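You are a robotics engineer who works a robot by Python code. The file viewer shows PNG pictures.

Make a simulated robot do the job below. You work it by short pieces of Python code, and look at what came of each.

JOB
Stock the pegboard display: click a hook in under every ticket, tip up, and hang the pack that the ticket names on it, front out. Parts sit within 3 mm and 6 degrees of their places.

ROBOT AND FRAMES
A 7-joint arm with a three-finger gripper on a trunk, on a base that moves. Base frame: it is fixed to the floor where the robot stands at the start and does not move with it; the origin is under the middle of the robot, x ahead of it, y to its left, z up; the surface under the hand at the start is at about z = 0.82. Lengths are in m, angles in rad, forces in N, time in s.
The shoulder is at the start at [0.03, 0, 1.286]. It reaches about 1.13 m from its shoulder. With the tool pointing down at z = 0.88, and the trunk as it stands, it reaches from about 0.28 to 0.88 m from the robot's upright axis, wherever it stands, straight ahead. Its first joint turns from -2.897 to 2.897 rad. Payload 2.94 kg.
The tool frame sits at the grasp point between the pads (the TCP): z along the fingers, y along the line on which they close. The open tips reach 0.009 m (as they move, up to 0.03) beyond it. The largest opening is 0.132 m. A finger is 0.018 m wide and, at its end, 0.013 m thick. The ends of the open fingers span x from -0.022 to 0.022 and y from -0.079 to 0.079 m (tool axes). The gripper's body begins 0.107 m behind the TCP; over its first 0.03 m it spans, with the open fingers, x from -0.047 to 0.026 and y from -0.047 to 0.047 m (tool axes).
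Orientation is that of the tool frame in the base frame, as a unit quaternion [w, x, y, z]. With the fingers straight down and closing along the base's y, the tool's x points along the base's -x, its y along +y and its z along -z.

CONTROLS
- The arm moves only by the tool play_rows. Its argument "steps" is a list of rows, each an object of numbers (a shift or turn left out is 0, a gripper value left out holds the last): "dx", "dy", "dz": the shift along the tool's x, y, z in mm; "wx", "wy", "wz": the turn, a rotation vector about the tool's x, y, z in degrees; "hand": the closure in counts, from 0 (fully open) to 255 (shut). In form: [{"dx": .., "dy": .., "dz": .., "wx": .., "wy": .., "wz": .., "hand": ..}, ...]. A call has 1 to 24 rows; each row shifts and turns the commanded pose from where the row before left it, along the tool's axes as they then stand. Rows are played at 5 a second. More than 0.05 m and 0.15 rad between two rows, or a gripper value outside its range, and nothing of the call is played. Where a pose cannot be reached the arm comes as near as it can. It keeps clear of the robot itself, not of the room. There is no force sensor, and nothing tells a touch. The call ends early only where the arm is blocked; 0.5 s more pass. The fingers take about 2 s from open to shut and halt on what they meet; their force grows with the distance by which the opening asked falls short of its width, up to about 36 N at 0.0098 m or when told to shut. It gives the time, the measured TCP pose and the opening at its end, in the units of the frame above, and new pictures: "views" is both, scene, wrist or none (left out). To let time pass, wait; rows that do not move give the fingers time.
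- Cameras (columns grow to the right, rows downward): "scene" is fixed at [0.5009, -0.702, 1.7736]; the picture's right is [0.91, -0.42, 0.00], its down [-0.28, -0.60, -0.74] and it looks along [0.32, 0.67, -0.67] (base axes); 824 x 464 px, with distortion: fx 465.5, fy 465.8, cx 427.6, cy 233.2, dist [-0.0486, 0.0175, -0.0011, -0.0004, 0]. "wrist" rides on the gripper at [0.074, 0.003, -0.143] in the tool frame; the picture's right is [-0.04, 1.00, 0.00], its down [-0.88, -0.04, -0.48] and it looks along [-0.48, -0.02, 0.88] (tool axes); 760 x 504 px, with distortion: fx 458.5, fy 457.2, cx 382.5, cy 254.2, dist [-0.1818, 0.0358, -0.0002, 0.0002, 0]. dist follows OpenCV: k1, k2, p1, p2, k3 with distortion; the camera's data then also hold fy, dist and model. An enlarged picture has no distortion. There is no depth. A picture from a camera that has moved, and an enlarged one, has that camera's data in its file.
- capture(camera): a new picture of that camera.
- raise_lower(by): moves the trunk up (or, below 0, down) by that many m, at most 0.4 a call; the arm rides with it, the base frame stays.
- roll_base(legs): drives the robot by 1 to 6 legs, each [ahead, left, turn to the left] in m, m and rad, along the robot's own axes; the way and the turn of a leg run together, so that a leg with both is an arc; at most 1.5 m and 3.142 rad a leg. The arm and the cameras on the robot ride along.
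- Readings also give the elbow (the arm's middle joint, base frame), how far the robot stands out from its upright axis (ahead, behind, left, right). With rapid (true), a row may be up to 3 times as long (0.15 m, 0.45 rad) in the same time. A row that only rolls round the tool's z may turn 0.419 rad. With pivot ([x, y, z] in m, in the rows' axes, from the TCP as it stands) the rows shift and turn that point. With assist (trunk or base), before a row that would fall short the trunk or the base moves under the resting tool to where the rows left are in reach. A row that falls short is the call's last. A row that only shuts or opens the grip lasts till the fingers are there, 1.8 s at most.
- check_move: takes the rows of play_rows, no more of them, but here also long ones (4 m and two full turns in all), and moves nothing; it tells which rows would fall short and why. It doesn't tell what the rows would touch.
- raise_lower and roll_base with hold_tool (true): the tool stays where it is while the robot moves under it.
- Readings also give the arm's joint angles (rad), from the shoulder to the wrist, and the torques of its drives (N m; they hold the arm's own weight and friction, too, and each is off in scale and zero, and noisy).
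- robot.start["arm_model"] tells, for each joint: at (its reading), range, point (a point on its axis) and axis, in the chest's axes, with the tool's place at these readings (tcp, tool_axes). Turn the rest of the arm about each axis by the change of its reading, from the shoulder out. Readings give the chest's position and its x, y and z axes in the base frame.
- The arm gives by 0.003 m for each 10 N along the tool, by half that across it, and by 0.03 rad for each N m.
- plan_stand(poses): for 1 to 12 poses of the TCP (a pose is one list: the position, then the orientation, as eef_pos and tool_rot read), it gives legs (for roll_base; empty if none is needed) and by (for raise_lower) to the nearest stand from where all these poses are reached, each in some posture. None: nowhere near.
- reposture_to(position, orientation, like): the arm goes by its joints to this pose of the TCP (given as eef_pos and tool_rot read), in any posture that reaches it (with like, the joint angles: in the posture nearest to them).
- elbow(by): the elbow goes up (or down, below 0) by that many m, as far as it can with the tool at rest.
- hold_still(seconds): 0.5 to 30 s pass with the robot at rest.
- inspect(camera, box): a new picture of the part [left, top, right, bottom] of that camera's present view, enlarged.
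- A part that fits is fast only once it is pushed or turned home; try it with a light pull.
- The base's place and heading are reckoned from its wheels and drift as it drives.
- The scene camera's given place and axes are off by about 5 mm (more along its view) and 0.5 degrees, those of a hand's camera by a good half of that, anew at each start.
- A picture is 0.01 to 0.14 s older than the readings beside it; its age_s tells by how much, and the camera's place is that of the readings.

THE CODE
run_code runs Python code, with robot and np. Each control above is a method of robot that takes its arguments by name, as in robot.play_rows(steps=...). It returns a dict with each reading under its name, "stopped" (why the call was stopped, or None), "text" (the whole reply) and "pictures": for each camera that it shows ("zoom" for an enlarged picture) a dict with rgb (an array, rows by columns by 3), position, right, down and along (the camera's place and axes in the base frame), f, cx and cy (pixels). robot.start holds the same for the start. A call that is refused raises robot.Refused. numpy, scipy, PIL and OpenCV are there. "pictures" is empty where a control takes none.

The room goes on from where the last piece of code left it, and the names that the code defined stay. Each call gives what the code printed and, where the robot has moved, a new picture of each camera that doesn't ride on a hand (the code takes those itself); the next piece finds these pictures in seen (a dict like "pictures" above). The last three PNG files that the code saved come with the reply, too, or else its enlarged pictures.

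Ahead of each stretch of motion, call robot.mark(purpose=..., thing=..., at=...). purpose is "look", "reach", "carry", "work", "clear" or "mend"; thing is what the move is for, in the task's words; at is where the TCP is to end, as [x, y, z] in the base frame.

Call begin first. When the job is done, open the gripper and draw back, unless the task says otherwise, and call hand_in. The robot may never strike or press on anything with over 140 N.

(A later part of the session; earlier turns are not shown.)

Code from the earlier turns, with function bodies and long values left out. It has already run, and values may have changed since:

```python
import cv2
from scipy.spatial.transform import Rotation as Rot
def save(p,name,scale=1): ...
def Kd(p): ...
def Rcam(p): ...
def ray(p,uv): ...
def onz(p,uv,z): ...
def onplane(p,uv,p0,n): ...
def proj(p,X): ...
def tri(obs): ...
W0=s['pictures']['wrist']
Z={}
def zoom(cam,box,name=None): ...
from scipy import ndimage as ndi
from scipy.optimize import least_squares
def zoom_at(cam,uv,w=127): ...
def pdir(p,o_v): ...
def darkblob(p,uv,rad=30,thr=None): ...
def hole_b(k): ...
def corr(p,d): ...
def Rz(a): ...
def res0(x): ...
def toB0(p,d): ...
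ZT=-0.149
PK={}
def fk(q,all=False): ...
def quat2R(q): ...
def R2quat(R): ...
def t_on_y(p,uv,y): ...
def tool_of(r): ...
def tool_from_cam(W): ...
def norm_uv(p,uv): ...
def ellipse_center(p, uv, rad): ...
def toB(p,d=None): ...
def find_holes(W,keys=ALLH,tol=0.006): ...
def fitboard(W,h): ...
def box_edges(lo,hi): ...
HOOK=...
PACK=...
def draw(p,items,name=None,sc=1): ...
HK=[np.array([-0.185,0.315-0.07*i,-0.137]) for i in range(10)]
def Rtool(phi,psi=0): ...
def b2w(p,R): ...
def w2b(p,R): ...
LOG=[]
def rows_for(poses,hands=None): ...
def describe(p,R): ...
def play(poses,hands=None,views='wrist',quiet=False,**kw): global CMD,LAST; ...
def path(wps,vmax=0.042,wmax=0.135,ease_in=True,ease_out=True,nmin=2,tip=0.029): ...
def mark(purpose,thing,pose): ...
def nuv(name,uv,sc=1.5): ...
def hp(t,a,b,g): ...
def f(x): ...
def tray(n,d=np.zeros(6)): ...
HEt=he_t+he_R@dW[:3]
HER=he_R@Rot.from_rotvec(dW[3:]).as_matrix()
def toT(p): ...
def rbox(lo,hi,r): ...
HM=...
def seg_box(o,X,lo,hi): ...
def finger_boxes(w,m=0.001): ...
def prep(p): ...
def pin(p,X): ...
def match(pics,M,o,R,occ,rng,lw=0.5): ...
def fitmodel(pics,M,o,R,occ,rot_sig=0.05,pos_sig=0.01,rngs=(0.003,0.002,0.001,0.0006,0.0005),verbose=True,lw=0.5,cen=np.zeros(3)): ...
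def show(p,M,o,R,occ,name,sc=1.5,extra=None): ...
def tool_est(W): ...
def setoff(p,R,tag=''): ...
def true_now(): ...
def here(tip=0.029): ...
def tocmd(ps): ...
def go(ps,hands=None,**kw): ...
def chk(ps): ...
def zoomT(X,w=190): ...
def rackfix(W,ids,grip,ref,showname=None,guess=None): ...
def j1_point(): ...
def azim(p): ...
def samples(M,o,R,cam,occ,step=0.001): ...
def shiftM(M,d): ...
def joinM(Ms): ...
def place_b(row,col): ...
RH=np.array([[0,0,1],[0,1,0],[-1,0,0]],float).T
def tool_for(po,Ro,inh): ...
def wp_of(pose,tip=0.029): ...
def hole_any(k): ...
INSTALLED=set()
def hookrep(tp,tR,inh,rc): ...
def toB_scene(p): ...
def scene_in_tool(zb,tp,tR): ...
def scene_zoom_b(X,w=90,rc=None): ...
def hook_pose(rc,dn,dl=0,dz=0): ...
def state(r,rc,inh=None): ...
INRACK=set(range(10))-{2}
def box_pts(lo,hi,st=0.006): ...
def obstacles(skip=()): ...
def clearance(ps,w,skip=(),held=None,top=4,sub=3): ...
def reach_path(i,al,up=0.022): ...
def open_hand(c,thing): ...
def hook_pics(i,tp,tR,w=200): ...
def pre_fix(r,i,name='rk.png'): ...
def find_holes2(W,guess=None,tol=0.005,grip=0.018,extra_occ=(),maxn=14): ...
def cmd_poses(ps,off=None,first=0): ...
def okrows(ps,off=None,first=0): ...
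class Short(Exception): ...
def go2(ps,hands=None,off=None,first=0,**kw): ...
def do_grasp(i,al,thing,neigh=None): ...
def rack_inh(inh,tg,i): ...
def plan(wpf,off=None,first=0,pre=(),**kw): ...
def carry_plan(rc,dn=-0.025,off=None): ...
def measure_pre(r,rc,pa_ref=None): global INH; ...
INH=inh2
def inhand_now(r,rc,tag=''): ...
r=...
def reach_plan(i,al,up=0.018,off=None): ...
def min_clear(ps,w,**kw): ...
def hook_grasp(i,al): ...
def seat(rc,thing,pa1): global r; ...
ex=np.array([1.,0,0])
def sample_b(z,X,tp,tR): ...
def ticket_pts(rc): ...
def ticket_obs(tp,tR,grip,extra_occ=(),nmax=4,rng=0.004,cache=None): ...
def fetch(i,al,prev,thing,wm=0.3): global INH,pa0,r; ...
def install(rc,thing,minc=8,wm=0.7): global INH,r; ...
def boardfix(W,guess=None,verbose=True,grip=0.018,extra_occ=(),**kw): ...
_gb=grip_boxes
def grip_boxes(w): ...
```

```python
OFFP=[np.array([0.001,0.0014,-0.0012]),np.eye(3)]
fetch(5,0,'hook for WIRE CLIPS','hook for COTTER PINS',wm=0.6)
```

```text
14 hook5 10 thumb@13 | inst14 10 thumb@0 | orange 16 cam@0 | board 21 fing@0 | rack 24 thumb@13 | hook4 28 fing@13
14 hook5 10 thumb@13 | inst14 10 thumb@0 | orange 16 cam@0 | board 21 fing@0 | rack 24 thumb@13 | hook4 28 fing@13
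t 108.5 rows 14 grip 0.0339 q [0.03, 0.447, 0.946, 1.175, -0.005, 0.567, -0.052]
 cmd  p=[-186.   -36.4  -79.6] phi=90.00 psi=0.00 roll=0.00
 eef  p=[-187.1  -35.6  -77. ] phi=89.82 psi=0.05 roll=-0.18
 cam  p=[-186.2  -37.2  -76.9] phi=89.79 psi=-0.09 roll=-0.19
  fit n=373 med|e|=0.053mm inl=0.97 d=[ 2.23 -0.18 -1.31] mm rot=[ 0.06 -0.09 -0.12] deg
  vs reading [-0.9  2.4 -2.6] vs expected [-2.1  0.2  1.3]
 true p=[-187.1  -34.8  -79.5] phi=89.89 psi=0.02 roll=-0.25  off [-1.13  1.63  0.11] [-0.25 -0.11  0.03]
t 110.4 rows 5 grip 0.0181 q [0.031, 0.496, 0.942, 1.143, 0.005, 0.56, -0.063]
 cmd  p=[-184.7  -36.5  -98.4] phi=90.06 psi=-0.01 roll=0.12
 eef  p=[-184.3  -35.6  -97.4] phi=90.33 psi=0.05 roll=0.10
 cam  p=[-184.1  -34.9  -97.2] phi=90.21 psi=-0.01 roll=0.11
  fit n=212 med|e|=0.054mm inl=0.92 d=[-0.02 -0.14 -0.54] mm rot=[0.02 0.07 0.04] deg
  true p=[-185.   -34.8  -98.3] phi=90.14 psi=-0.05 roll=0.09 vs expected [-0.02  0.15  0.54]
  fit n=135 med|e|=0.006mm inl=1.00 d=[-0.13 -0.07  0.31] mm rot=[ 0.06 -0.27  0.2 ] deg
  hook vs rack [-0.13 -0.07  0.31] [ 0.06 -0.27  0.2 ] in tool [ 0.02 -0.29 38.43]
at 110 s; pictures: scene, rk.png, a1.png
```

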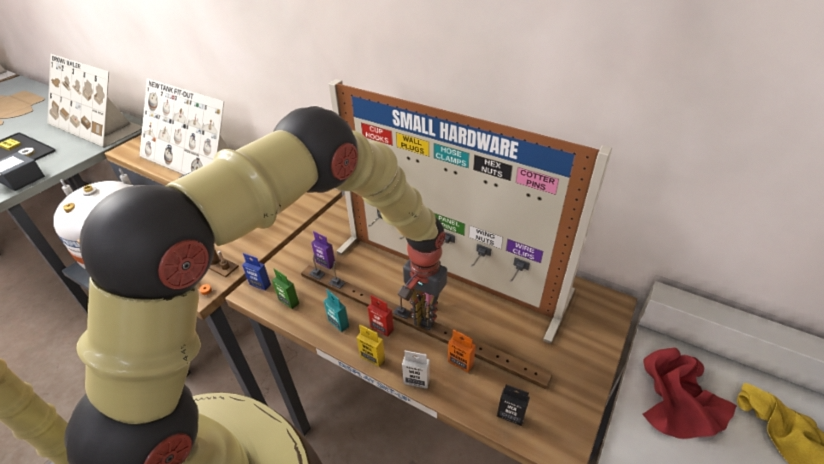

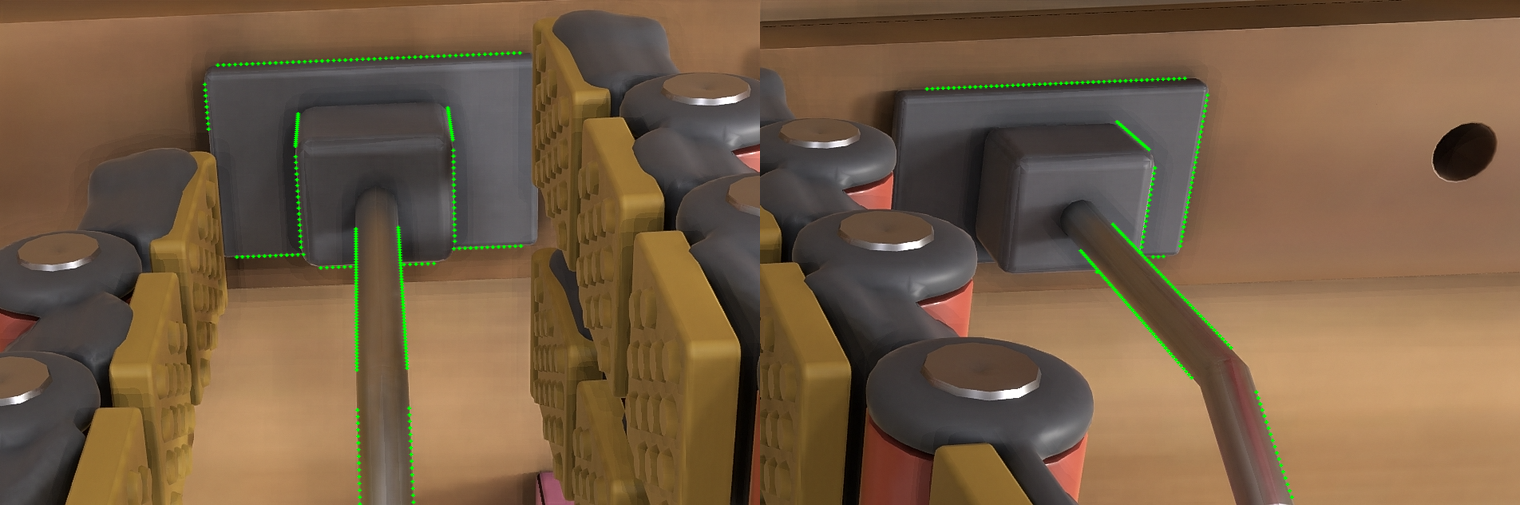

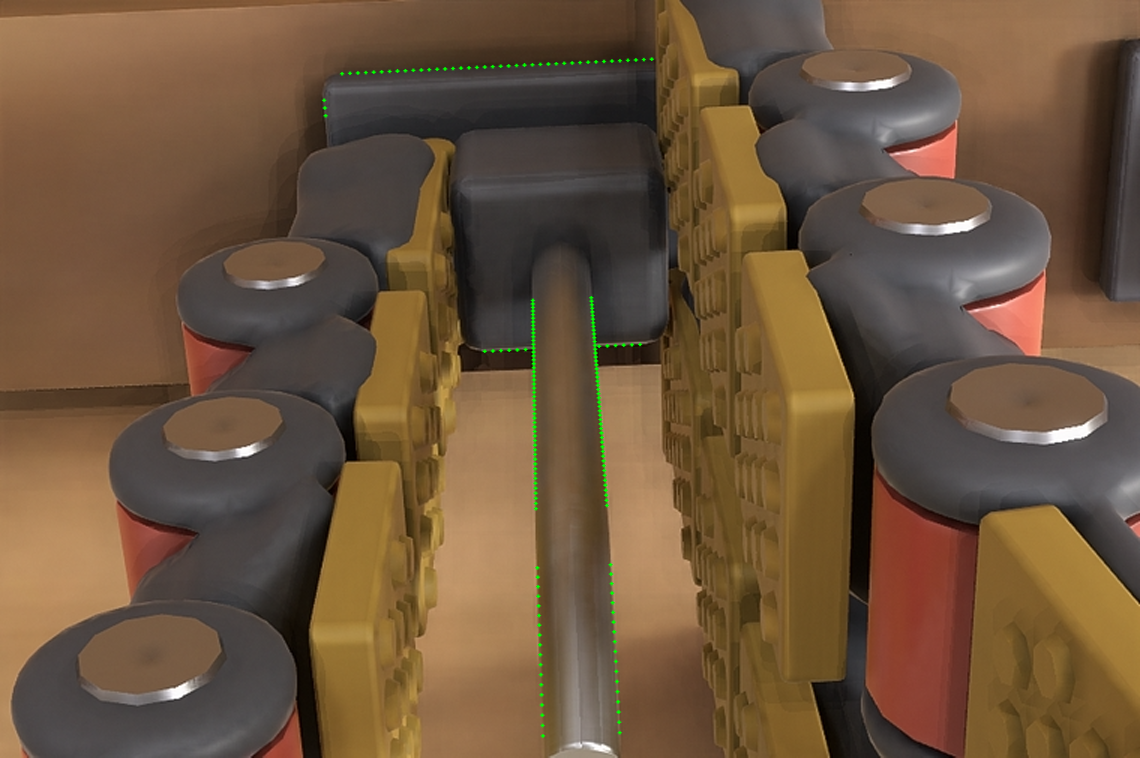

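```python
def hook_zoom(inh):
    X=np.array([inh[0]+inh[1]@v for v in([-0.012,0,0],[0.011,0,0.0765])]);uv=proj(toT(W0),X)
    return toT(zoom_at('wrist',uv.mean(0),max(220,(abs(uv[1,1]-uv[0,1])+26)*1.51)))
def do_grasp(i,al,thing,neigh=None):
    gp=hook_grasp(i,al);g=wp_of(gp)
    ps=path([here(),(g[0]+[0,0,0.007],g[1],0),g],vmax=0.009)
    mark('reach',thing,gp)
    r=go2(ps+[ps[-1]],[None]*len(ps)+[255])
    return grasp_fit(r,i)
def grasp_fit(r,i):
    W=r['pictures']['wrist'];ids=[j for j in sorted(INRACK-{i},key=lambda j:abs(j-i))[:4] if abs(j-i)<=2]
    if ids: tp,tR=rackfix(W,ids,0.018,i,None,guess=(true_now()[0],tool_est(W)[1]))
    else: tp,tR=true_now()[0],tool_est(W)[1]
    print('  true',describe(tp,tR),'vs expected',np.round((tp-true_now()[0])*1000,2))
    pa=hook_zoom((tR.T@(HK[i]-tp),tR.T));occ=finger_boxes(0.018,0.0005)
    o,R=fitmodel([pa],HM,tR.T@(HK[i]-tp),tR.T,occ,rot_sig=0.01,pos_sig=0.0007,cen=np.array([0,0,0.0]),rngs=(0.003,0.002,0.001,0.0006,0.0005))
    print('  hook vs rack',np.round((tp+tR@o-HK[i])*1000,2),np.round(np.degrees(Rot.from_matrix(tR@R).as_rotvec()),2),'in tool',np.round(o*1000,2))
    show(pa,HM,o,R,occ,'a1.png');return r,(o,R),(tp,tR),pa
def rack_inh(inh,tg,i):
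    # slide along the line of sight until the plate lies on the rack
    tp,tR=tg;ho=tp+tR@inh[0];v=ho+[0,0,0.008]-(tp+tR@HEt);ho=ho+v*(HK[i][2]-ho[2])/v[2];return (tR.T@(ho-tp),inh[1])
def measure_pre(r,rc,pa_ref=None):
    W=r['pictures']['wrist'];tp,tR=boardfix(W,(true_now()[0],tool_est(W)[1]),tol=0.007)
    pa=hook_zoom(INH);occ=finger_boxes(0.018,0.0005)
    o,R=fitmodel([pa],HM,*INH,occ,rot_sig=0.005,pos_sig=0.0002,cen=np.array([0,0,0.012]),rngs=(0.001,0.0006,0.0005))
    setoff(tp,tR,'preins%d%d'%rc);ho,hR=hookrep(tp,tR,(o,R),rc)
    a=show(pa,HM,o,R,occ,None,1)
    zs=scene_in_tool(scene_zoom_b(ho+[-0.005,-0.0,0],90,rc),tp,tR);b=show(zs,HM,o,R,occ,None,1)
    H_=max(a.shape[0],b.shape[0]);pad=lambda im:np.pad(im,((0,H_-im.shape[0]),(0,0),(0,0)))
    save(np.hstack([pad(a[:,130:630]),pad(b[:,150:680])]),'m.png',1.4)
    return (o,R),pa
def inhand_now(r,rc,tag=''):
    W=r['pictures']['wrist'];tp,tR=boardfix(W,(hook_pose(rc,0)[0],tool_est(W)[1]),tol=0.007)
    hookrep(tp,tR,INH,rc);print('  torques',r['joint torques'])
    return tp,tR,hook_zoom(INH)
_,inh,tg,pa0=grasp_fit(r,5);INH=rack_inh(inh,tg,5);print(INH[0])
OFFI=[np.array([-0.0025,0.002,-0.0035]),np.eye(3)]
install((0,4),'hook for COTTER PINS')
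```

```text
fit n=214 med|e|=0.054mm inl=0.93 d=[-0.04 -0.15 -0.53] mm rot=[0.02 0.06 0.03] deg
  true p=[-185.   -34.8  -98.3] phi=90.14 psi=-0.05 roll=0.09 vs expected [-0.01  0.16  0.53]
  fit n=154 med|e|=0.001mm inl=1.00 d=[-0.14 -0.09  0.27] mm rot=[ 0.03 -0.07  0.06] deg
  hook vs rack [-0.14 -0.09  0.27] [ 0.03 -0.07  0.06] in tool [ 0.04 -0.32 38.47]
[-0.0001 -0.0003  0.0387]
17 board 14 held@15 | table 19 held@0 | hook4 30 held@0 | pink 31 fing2@1 | red 39 fing2@0 | inst12 62 side@0
t 115.8 rows 17 grip 0.0181 q [0.401, 0.023, 1.37, 1.187, -0.496, -1.066, 0.255]
 cmd  p=[ -61.2 -204.9  206.8] phi=0.21 psi=0.06 roll=0.10
 eef  p=[ -59.9 -205.5  208.8] phi=0.18 psi=0.33 roll=-0.03
 cam  p=[ -59.5 -204.3  208. ] phi=0.07 psi=0.16 roll=0.10
  holes 10 med 0.025 ticket pts 43 med 0.123 inl 1.00 vs reading [-1.8  1.3 -5.1] [-0.04  0.04  0.01]
  fit n=154 med|e|=0.004mm inl=0.98 d=[-0.03  0.04  0.01] mm rot=[-0.09  0.01  0.03] deg
 true p=[ -61.3 -203.   202.9] phi=0.11 psi=0.17 roll=0.07  off [-0.06  1.93 -3.87] [-0.03 -0.1   0.11]
  hook vs place [-22.56   0.03  -0.33] rot(n,l,z) [-0.06 -0.09  0.02]
  scene shift px [0.19 0.15] 4
t 118.5 rows 13 grip 0.0181 q [0.382, 0.072, 1.342, 1.14, -0.48, -1.042, 0.257]
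 cmd  p=[ -41.2 -205.   207.1] phi=0.25 psi=0.10 roll=0.15
 eef  p=[ -35.8 -205.   209.4] phi=0.10 psi=0.15 roll=-0.05
 cam  p=[ -35.6 -203.4  209. ] phi=0.03 psi=0.13 roll=0.03
  holes 9 med 0.025 ticket pts 39 med 0.081 inl 1.00 vs reading [-1.8  0.5 -5.3] [-0.01  0.04 -0.01]
  hook vs place [1.26 0.03 0.42] rot(n,l,z) [-0.11 -0.12 -0.03]
  torques [1.25, -20.36, -15.63, -7.05, 0.13, -1.57, 0.14]
  scene shift px [ 0.14 -0.03] 1
NOT HOME [1.26   0.0276 0.4205]
at 119 s; pictures: scene, a1.png, m.png, cmp.png
```

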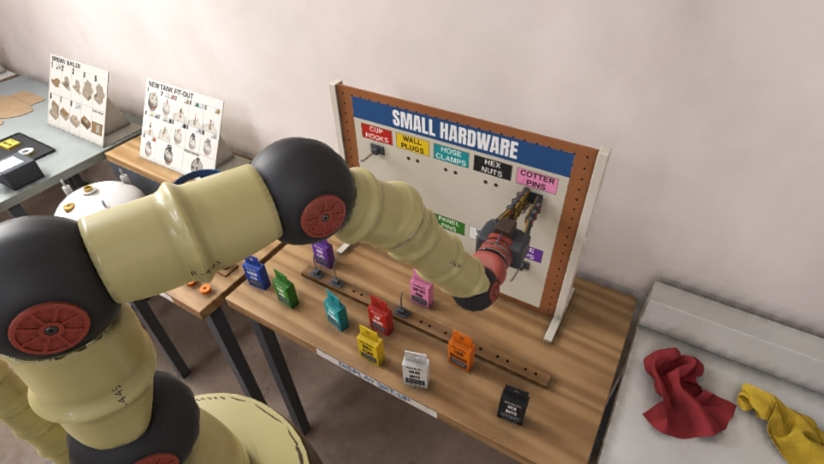

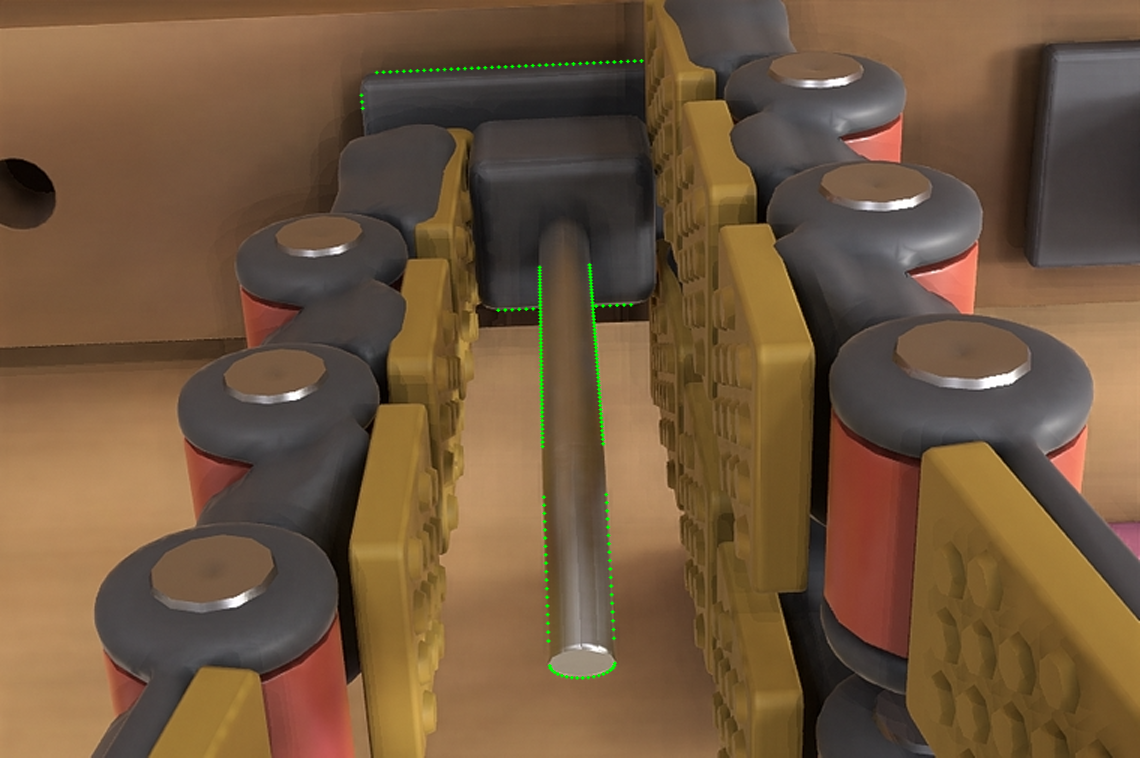

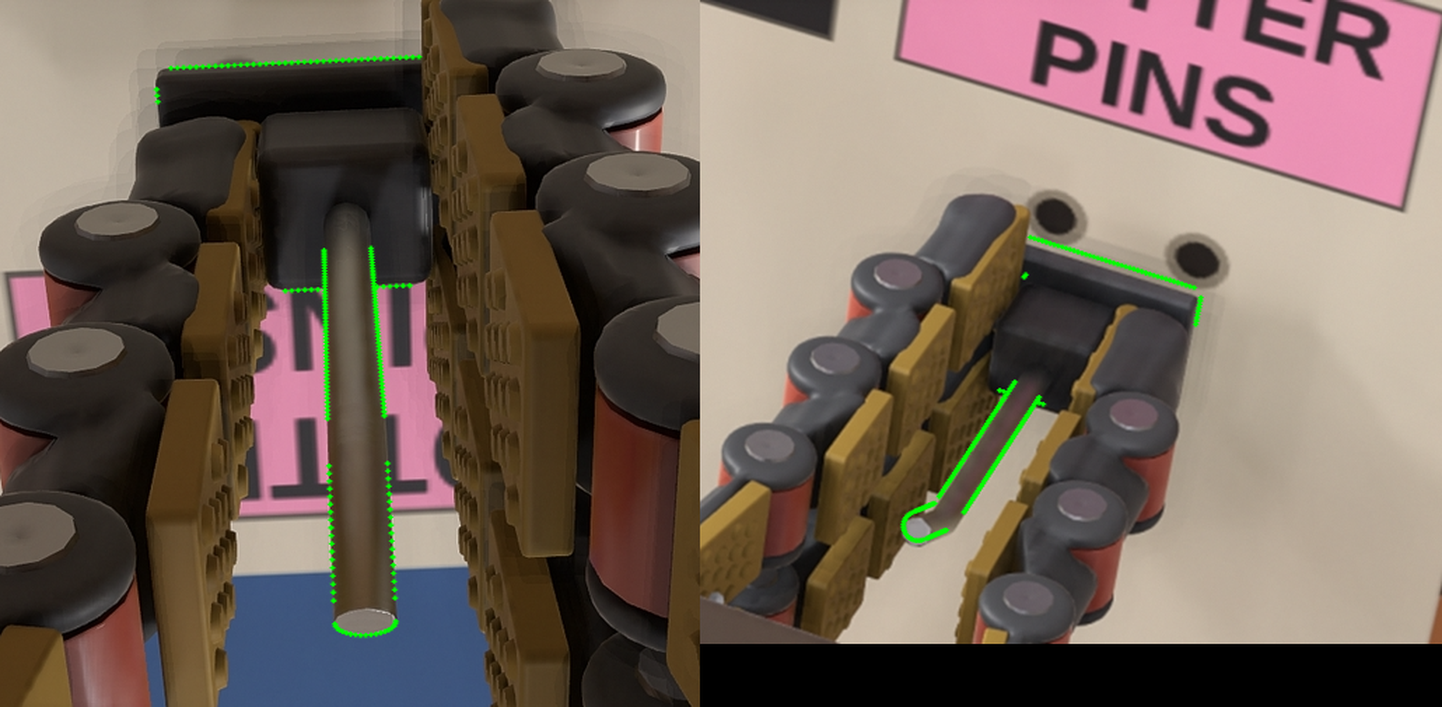

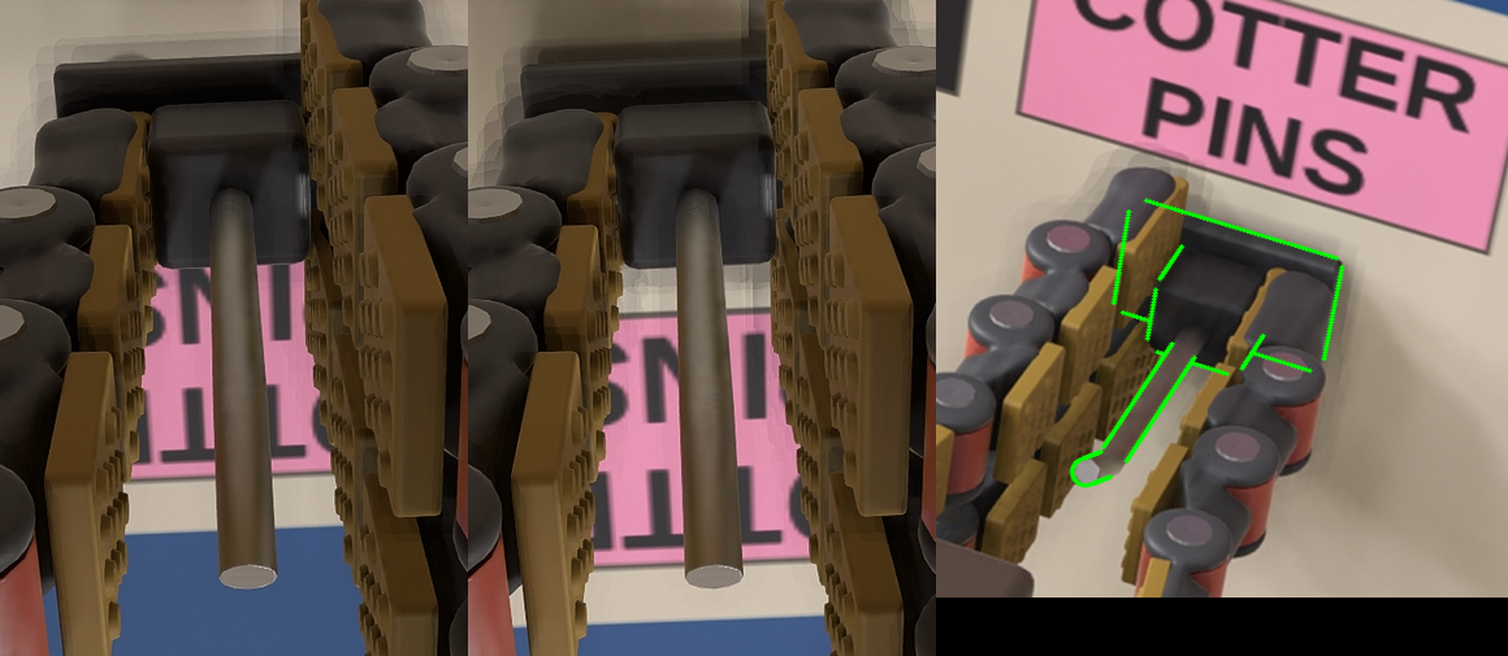

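```python
INSTALLED.add((0,4))
def seat(rc,thing,pa1):
    global r
    ps=[hook_pose(rc,d) for d in(-0.021,-0.016,-0.012,-0.008,-0.004,0,0.0035,0.006,0.0075,0.0075,0.0035,0,-0.0025)]
    mark('work',thing,hook_pose(rc,0))
    r=go2(ps);tp,tR,pa3=inhand_now(r,rc);print('  lag behind the pull mm',np.round((tp-true_now()[0])*1000,2))
    zs=scene_zoom_b(place_b(*rc)+[-0.01,0,0],90,rc);b=show(zs,HM,place_b(*rc),RH,[],None,1)
    b=np.pad(b,((0,max(0,pa1['rgb'].shape[0]-b.shape[0])),(0,0),(0,0)))[:pa1['rgb'].shape[0]]
    save(np.hstack([pa1['rgb'][:,200:560],pa3['rgb'][:,200:560],b[:,200:640]]),'cmp.png',1.3)
    d=tp+tR@INH[0]-place_b(*rc)
    if -0.0005<d[0]<0.0018 and np.abs(d[1:]).max()<0.0008: INSTALLED.add(rc);print('HOLDS',rc)
    else: print('NOT HOME',d*1000)
OFFP=[np.array([0.0,0.0016,-0.0012]),np.eye(3)]
fetch(4,0,'hook for COTTER PINS','hook for HEX NUTS',wm=0.5)
```

```text
17 inst04 10 thumb@0 | hook4 10 thumb@16 | red 16 fing2@15 | board 24 fing@0 | rack 24 fing@16 | pink 32 fing2@16
17 inst04 10 thumb@0 | hook4 10 thumb@16 | red 16 fing2@15 | board 24 fing@0 | rack 24 fing@16 | pink 32 fing2@16
t 124.4 rows 17 grip 0.0342 q [-0.087, 0.457, 0.927, 1.183, -0.003, 0.565, 0.066]
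 cmd  p=[-185.    33.4  -79.6] phi=90.00 psi=0.00 roll=0.00
 eef  p=[-184.    33.8  -77.1] phi=89.82 psi=-0.06 roll=-0.18
 cam  p=[-183.6   34.9  -77.9] phi=89.74 psi=-0.10 roll=-0.12
  fit n=213 med|e|=0.009mm inl=1.00 d=[ 0.44 -0.25 -2.08] mm rot=[ 0.01 -0.06  0.02] deg
  vs reading [-1.7  0.3 -0.8] vs expected [-0.4  0.3  2.1]
 true p=[-185.4   35.3  -78.7] phi=89.80 psi=-0.13 roll=-0.13  off [-0.38  1.86  0.88] [-0.13 -0.2  -0.13]
t 126.6 rows 6 grip 0.0182 q [-0.087, 0.503, 0.929, 1.157, -0.005, 0.548, 0.066]
 cmd  p=[-184.8   33.3  -98.6] phi=90.10 psi=0.06 roll=0.07
 eef  p=[-184.1   32.   -98.7] phi=90.07 psi=0.05 roll=-0.22
 cam  p=[-183.7   32.8  -97.6] phi=89.88 psi=-0.12 roll=-0.33
  true p=[-185.    35.   -98.8] phi=89.88 psi=-0.12 roll=-0.33 vs expected [0. 0. 0.]
  fit n=154 med|e|=0.003mm inl=0.99 d=[-0.59 -0.44  0.31] mm rot=[ 0.04 -0.07 -0.03] deg
  hook vs rack [-0.59 -0.44  0.31] [ 0.04 -0.07 -0.03] in tool [ 0.67 -0.23 37.89]
at 127 s; pictures: scene, rk.png, a1.png
```

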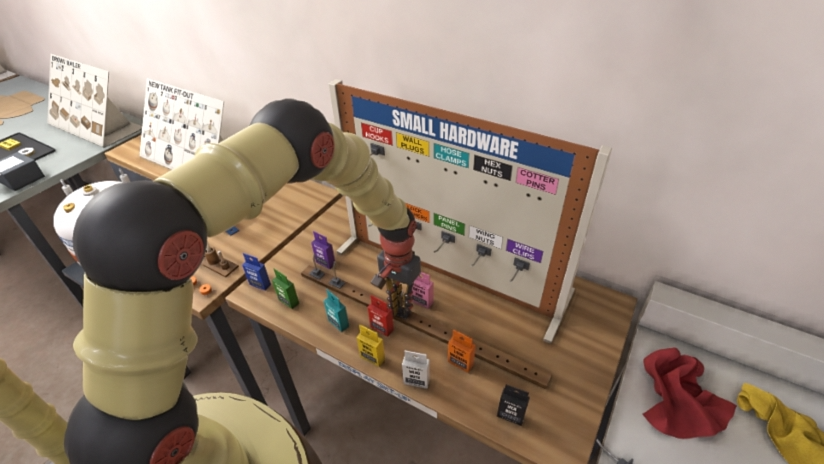

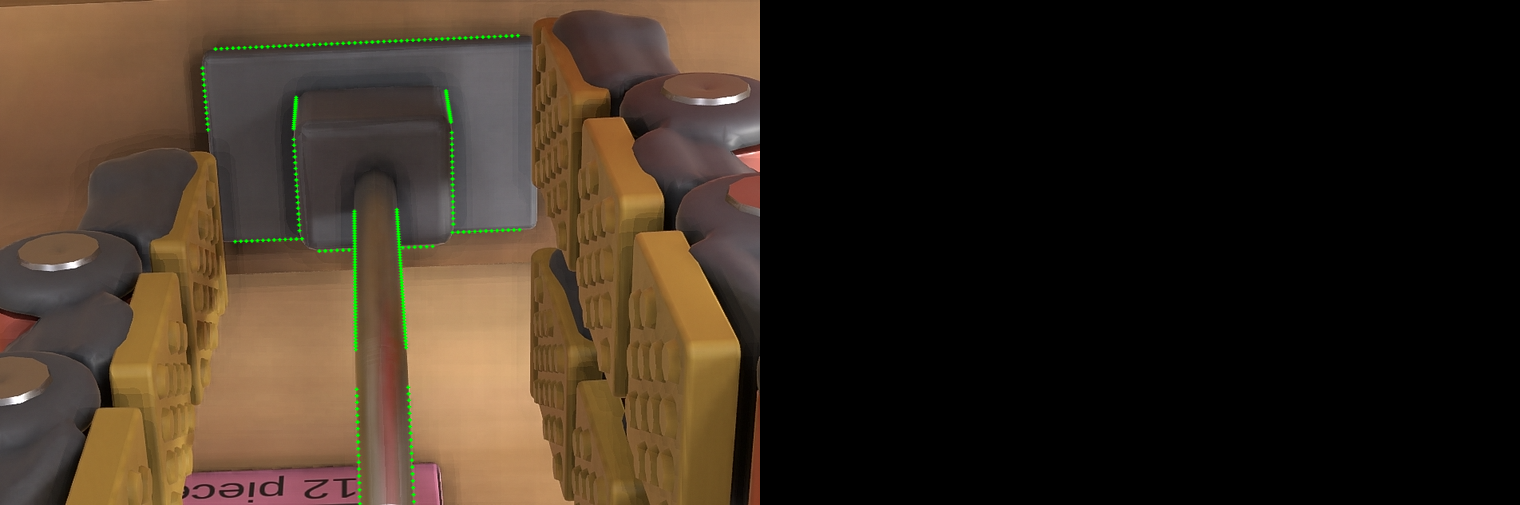

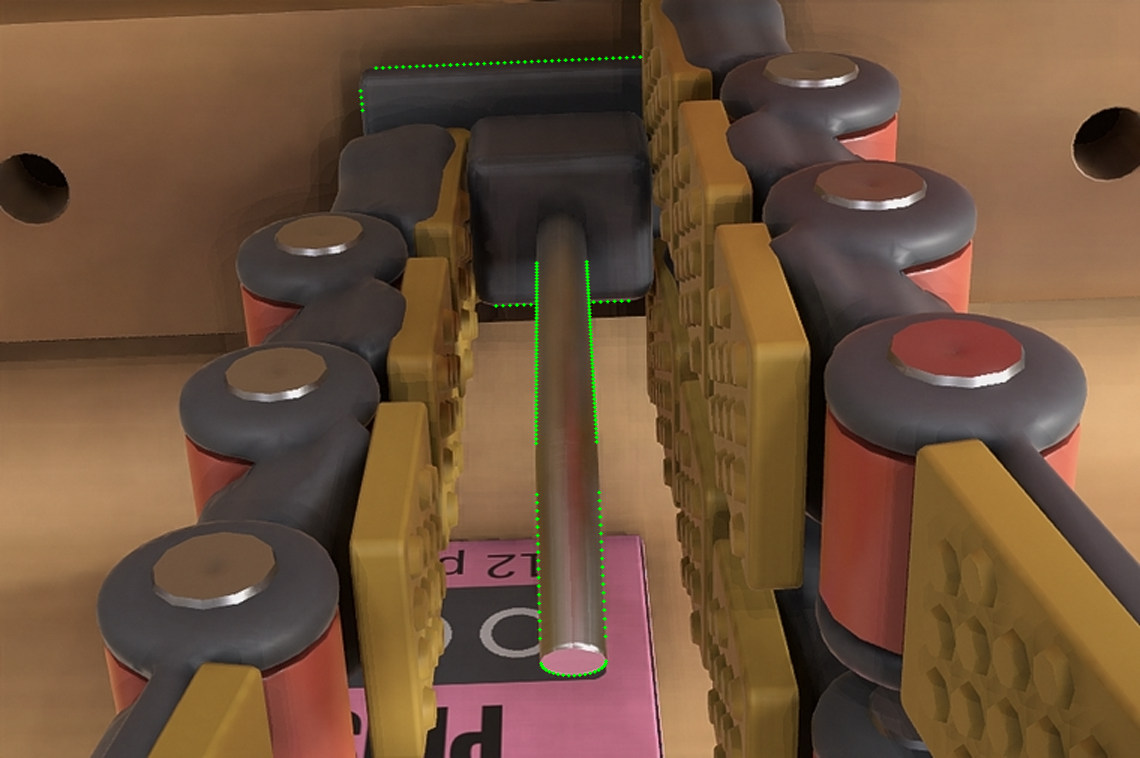

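```python
INSTALLED.discard((0,4))
zoom('scene',[570,410,680,464],'l1');zoom('scene',[470,160,610,240],'l2');zoom('scene',[340,130,560,290],'l3')
for l in LOG[-5:]: print(l['r']['time'],l['r']['joint angles'],l['r']['joint torques'],l['r']['stopped'])
```

```text
110.4 [0.031, 0.496, 0.942, 1.143, 0.005, 0.56, -0.063] [-0.85, -26.11, -16.98, -8.3, -0.15, 0.33, 0.08] None
115.8 [0.401, 0.023, 1.37, 1.187, -0.496, -1.066, 0.255] [-0.8, -20.79, -18.86, -11.01, 0.77, -1.82, 0.12] None
118.5 [0.382, 0.072, 1.342, 1.14, -0.48, -1.042, 0.257] [1.25, -20.36, -15.63, -7.05, 0.13, -1.57, 0.14] None
124.4 [-0.087, 0.457, 0.927, 1.183, -0.003, 0.565, 0.066] [-0.59, -25.23, -17.09, -8.5, -0.2, 0.35, 0.09] None
126.6 [-0.087, 0.503, 0.929, 1.157, -0.005, 0.548, 0.066] [-0.32, -26.09, -16.75, -7.86, -0.2, 0.28, 0.06] None
at 127 s; pictures: l1.png, l2.png, l3.png
```

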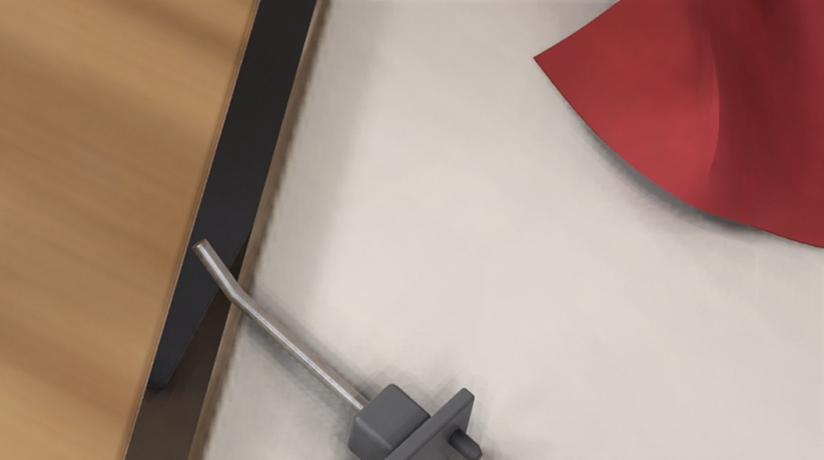

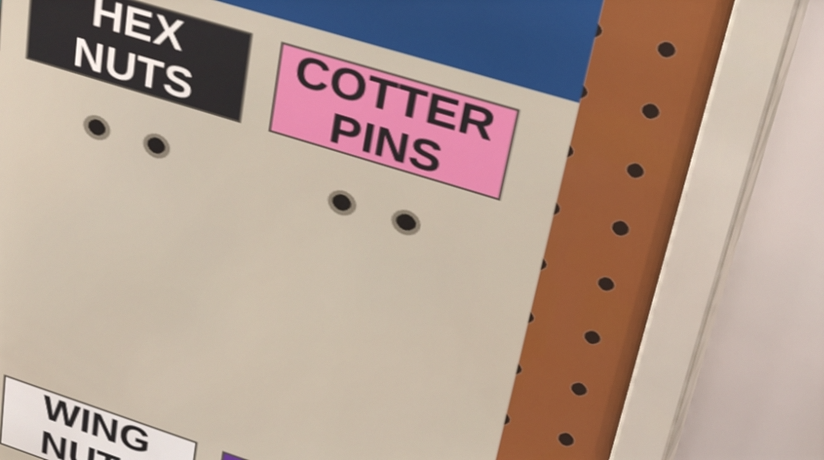

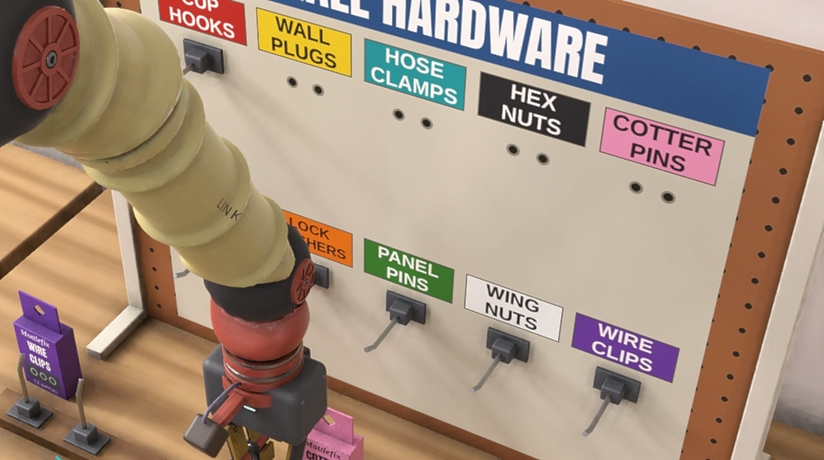

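```python
items=[(PACK,np.r_[v[:2],ZT],Rz(v[2])) for v in PK.values()]+[(HOOK,place_b(*rc),RH) for rc in INSTALLED]
draw(toB_scene(zoom('scene',[235,200,555,430])),items,'chk.png',1.6)
def rack_depth(r,i,inh,tg):
    tp,tR=tg;obs=[]
    for j in(i-1,i+1):
        if j in INRACK or not 0<=j<=9: continue
        for sg in(1,-1):
            X=HK[j]+[0,sg*0.0127,0];Xt=tR.T@(X-tp)
            if any(seg_box(HEt,Xt[None],lo,hi).any() for lo,hi in finger_boxes(0.018,0.005)): continue
            z=zoomT(Xt,127);u,dep=pin(z,Xt[None]);u=u[0];sc=z['f']/dep[0]
            g=ndi.gaussian_filter(z['rgb'][...,0].astype(float),1.0);a=np.linspace(0,2*np.pi,48,endpoint=False);pts=[]
            b=darkblob(z,u,int(sc*0.009),thr=0.62*np.median(g[int(u[1]-sc*.008):int(u[1]+sc*.008),int(u[0]-sc*.008):int(u[0]+sc*.008)]))
            if b is None: continue
            for an in a:
                rr=np.arange(0.002,0.007,0.00005)*sc;v=ndi.map_coordinates(g,[b[1]+rr*np.sin(an),b[0]+rr*np.cos(an)],order=1);k=np.argmax(v[4:]-v[:-4])+2;pts.append(b+rr[k]*np.array([np.cos(an),np.sin(an)]))
            el=cv2.fitEllipse(np.array(pts,np.float32));obs.append((X,norm_uv(z,el[0])))
    def f(x):
        return np.r_[np.concatenate([(n-(lambda c:c[:2]/c[2])((tR.T@(X-tp-x)-HEt)@HER))/0.0005 for X,n in obs]),x/0.002]
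    so=least_squares(f,np.zeros(3),x_scale=0.001);print('  rack holes',len(obs),'shift',np.round(so.x*1000,2),'res',np.round(so.fun[:-3],1))
    return rack_inh(inh,(tp+so.x,tR),i)
tg=(true_now()[0],tool_est(r['pictures']['wrist'])[1]);print(INH[0])
INH=rack_depth(r,4,INH,tg);print(INH[0])
zt_=toB_scene(zoom('scene',[540,130,630,180],'top'))
```

```text
[ 0.0005 -0.0002  0.0382]
  rack holes 4 shift [ 1.02 -0.58 -1.27] res [-0.2 -0.6  0.3 -0.3  0.1  0.5 -0.1  0.4]
[ 0.0011 -0.0002  0.0369]
at 127 s; pictures: chk.png, top.png
```

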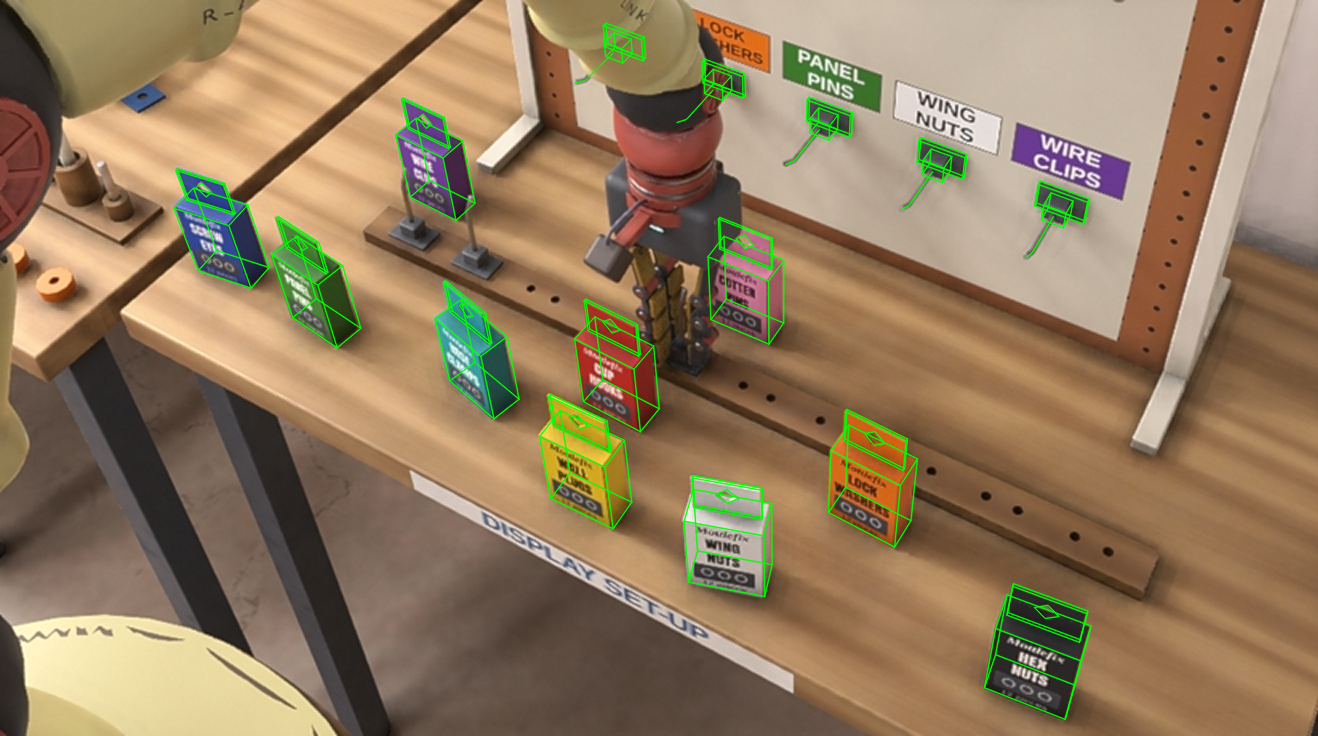

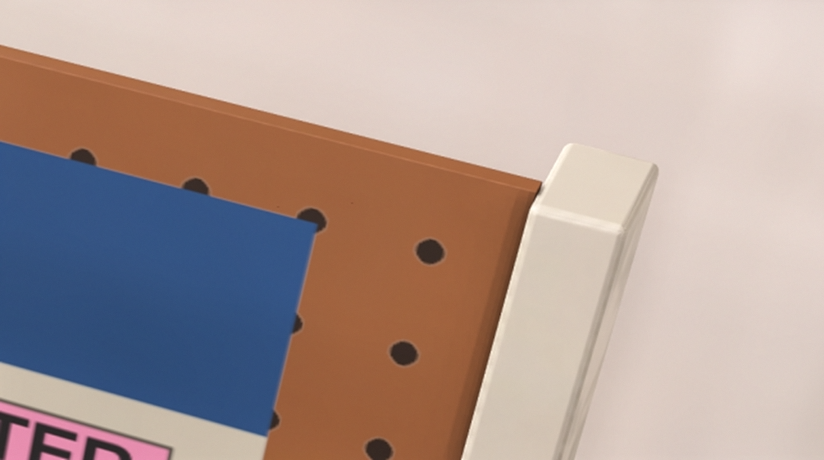

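```python
print('board top',onplane(zt_,(300,135),[0,0,0],ex),onplane(zt_,(530,192),[0,0,0],ex))
def seat(rc,thing,pa1):
    global r
    ps=[hook_pose(rc,d) for d in(-0.021,-0.016,-0.012,-0.008,-0.004,0,0.0035,0.006,0.007,0.007,0.0035,0,-0.0022)]
    mark('work',thing,hook_pose(rc,0))
    r=go2(ps);tp,tR,pa3=inhand_now(r,rc);print('  lag behind the pull mm',np.round((tp-true_now()[0])*1000,2))
    zs=scene_zoom_b(place_b(*rc)+[-0.01,0,0],90,rc);b=show(zs,HM,place_b(*rc),RH,[],None,1)
    b=np.pad(b,((0,max(0,pa1['rgb'].shape[0]-b.shape[0])),(0,0),(0,0)))[:pa1['rgb'].shape[0]]
    save(np.hstack([pa1['rgb'][:,200:560],pa3['rgb'][:,200:560],b[:,200:640]]),'cmp.png',1.3)
    d=tp+tR@INH[0]-place_b(*rc)
    if -0.0005<d[0]<0.0018 and np.abs(d[1:]).max()<0.0008: INSTALLED.add(rc);print('HOLDS',rc)
    else: print('NOT HOME',d*1000)
OFFI=[np.array([-0.001,0.002,-0.0037]),np.eye(3)]
install((0,3),'hook for HEX NUTS')
```

```text
board top [ 0.     -0.2605  0.3493] [ 0.     -0.3088  0.3496]
17 board 14 held@15 | red 18 fing2@1 | table 20 held@0 | pink 30 fing2@1 | inst12 62 side@0 | inst11 72 side@0
t 131.7 rows 17 grip 0.0182 q [0.19, -0.096, 1.466, 1.23, -0.244, -1.045, 0.127]
 cmd  p=[ -60.9 -103.1  207.9] phi=-0.05 psi=-0.37 roll=0.09
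 eef  p=[ -59.8 -102.4  207.1] phi=0.13 psi=-0.18 roll=0.13
 cam  p=[ -59.9 -101.3  207.4] phi=0.10 psi=-0.38 roll=0.13
  holes 10 med 0.038 ticket pts 70 med 0.165 inl 1.00 vs reading [-1.6  1.  -4.9] [ 0.05 -0.03  0.13]
  fit n=154 med|e|=0.004mm inl=0.99 d=[ 0.02  0.07 -0.05] mm rot=[-0.08 -0.29 -0.01] deg
 true p=[ -61.5 -100.3  202.4] phi=0.07 psi=-0.24 roll=0.18  off [-0.53  2.88 -5.47] [0.09 0.12 0.13]
  hook vs place [-24.48   1.01  -1.77] rot(n,l,z) [ 0.11 -0.17  0.05]
  scene shift px [0.28 0.03] 4
t 134.5 rows 13 grip 0.0182 q [0.183, -0.037, 1.435, 1.173, -0.241, -1.016, 0.133]
 cmd  p=[ -38.5 -103.9  209.3] phi=0.18 psi=-0.36 roll=0.03
 eef  p=[ -34.8 -103.2  210.4] phi=0.13 psi=-0.18 roll=0.13
 cam  p=[ -35.9 -102.2  210.1] phi=0.07 psi=-0.25 roll=0.15
  holes 8 med 0.032 ticket pts 66 med 0.175 inl 1.00 vs reading [-1.   0.9 -5.8] [0.03 0.   0.05]
  hook vs place [0.1  0.   0.03] rot(n,l,z) [ 0.1  -0.17  0.09]
  torques [1.75, -21.06, -19.03, -10.88, 0.85, -2.24, 0.11]
  lag behind the pull mm [ 2.29 -0.06 -0.08]
  scene shift px [0.24 0.26] 3
HOLDS (0, 3)
at 135 s; pictures: scene, m.png, cmp.png
```

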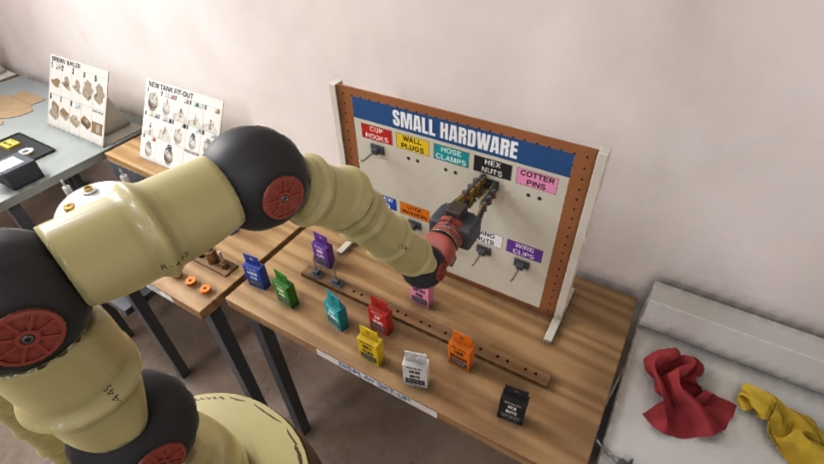

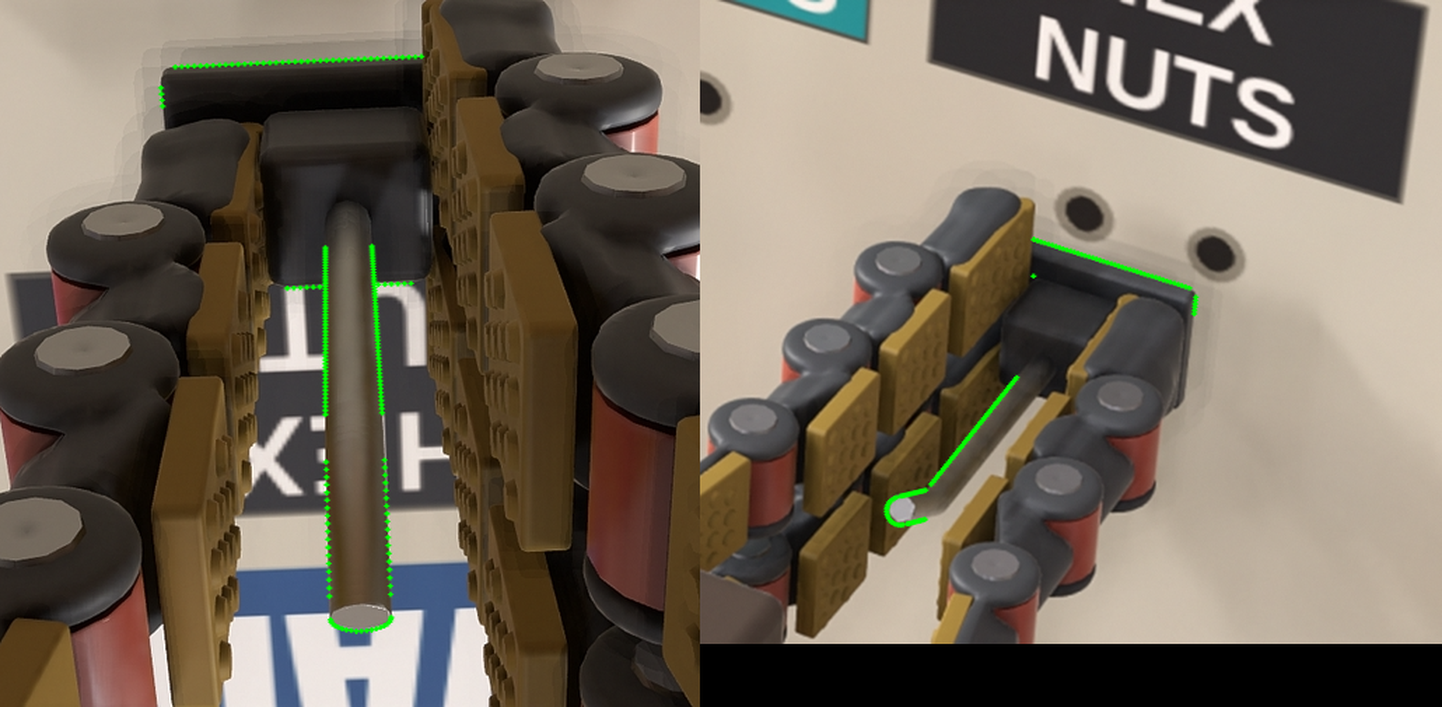

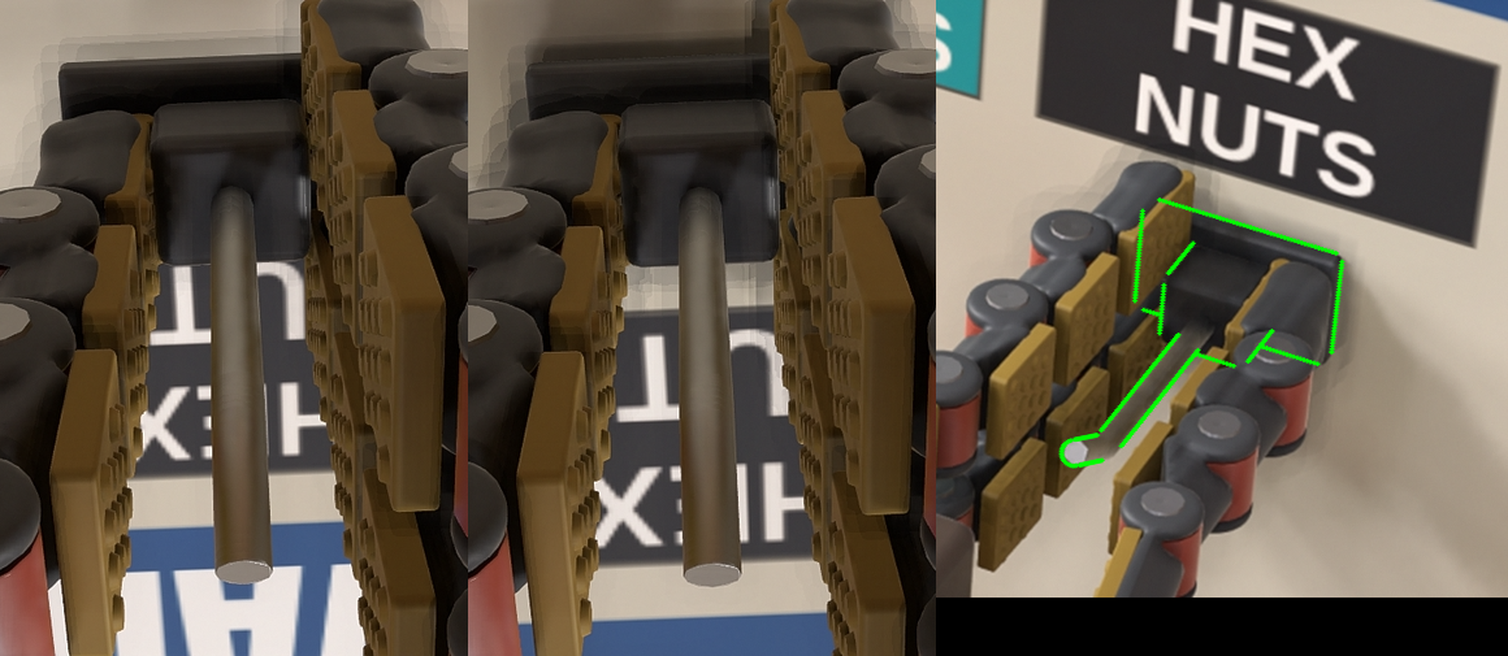

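```python
print(LOG[-2]['r']['joint torques'])
rc=(0,3)
r=go2([hook_pose(rc,-0.0034)]);tp,tR,pa3=inhand_now(r,rc);print('  lag behind the pull mm',np.round((tp-true_now()[0])*1000,2))
zl=toB_scene(zoom('scene',[585,428,649,464],'l1'));save(Z['l1'],'l1.png',1.5)
zl2=toB_scene(zoom('scene',[560,250,824,464],'l2'));save(Z['l2'],'l2.png',1.5)
```

```text
[-1.33, -19.32, -19.12, -10.57, 0.32, -1.75, 0.07]
t 134.9 rows 1 grip 0.0182 q [0.185, -0.042, 1.436, 1.176, -0.243, -1.018, 0.133]
 cmd  p=[ -39.7 -103.9  209.3] phi=0.18 psi=-0.36 roll=0.03
 eef  p=[ -34.8 -103.3  210.4] phi=0.13 psi=-0.18 roll=0.13
 cam  p=[ -35.9 -102.2  210.1] phi=0.06 psi=-0.24 roll=0.18
  holes 8 med 0.037 ticket pts 67 med 0.184 inl 1.00 vs reading [-1.   0.9 -5.8] [0.01 0.01 0.05]
  hook vs place [0.09 0.01 0.04] rot(n,l,z) [ 0.11 -0.17  0.11]
  torques [2.47, -22.02, -18.84, -9.92, 1.07, -2.62, 0.04]
  lag behind the pull mm [ 3.49 -0.06 -0.07]
at 135 s; pictures: scene, l1.png, l2.png
```

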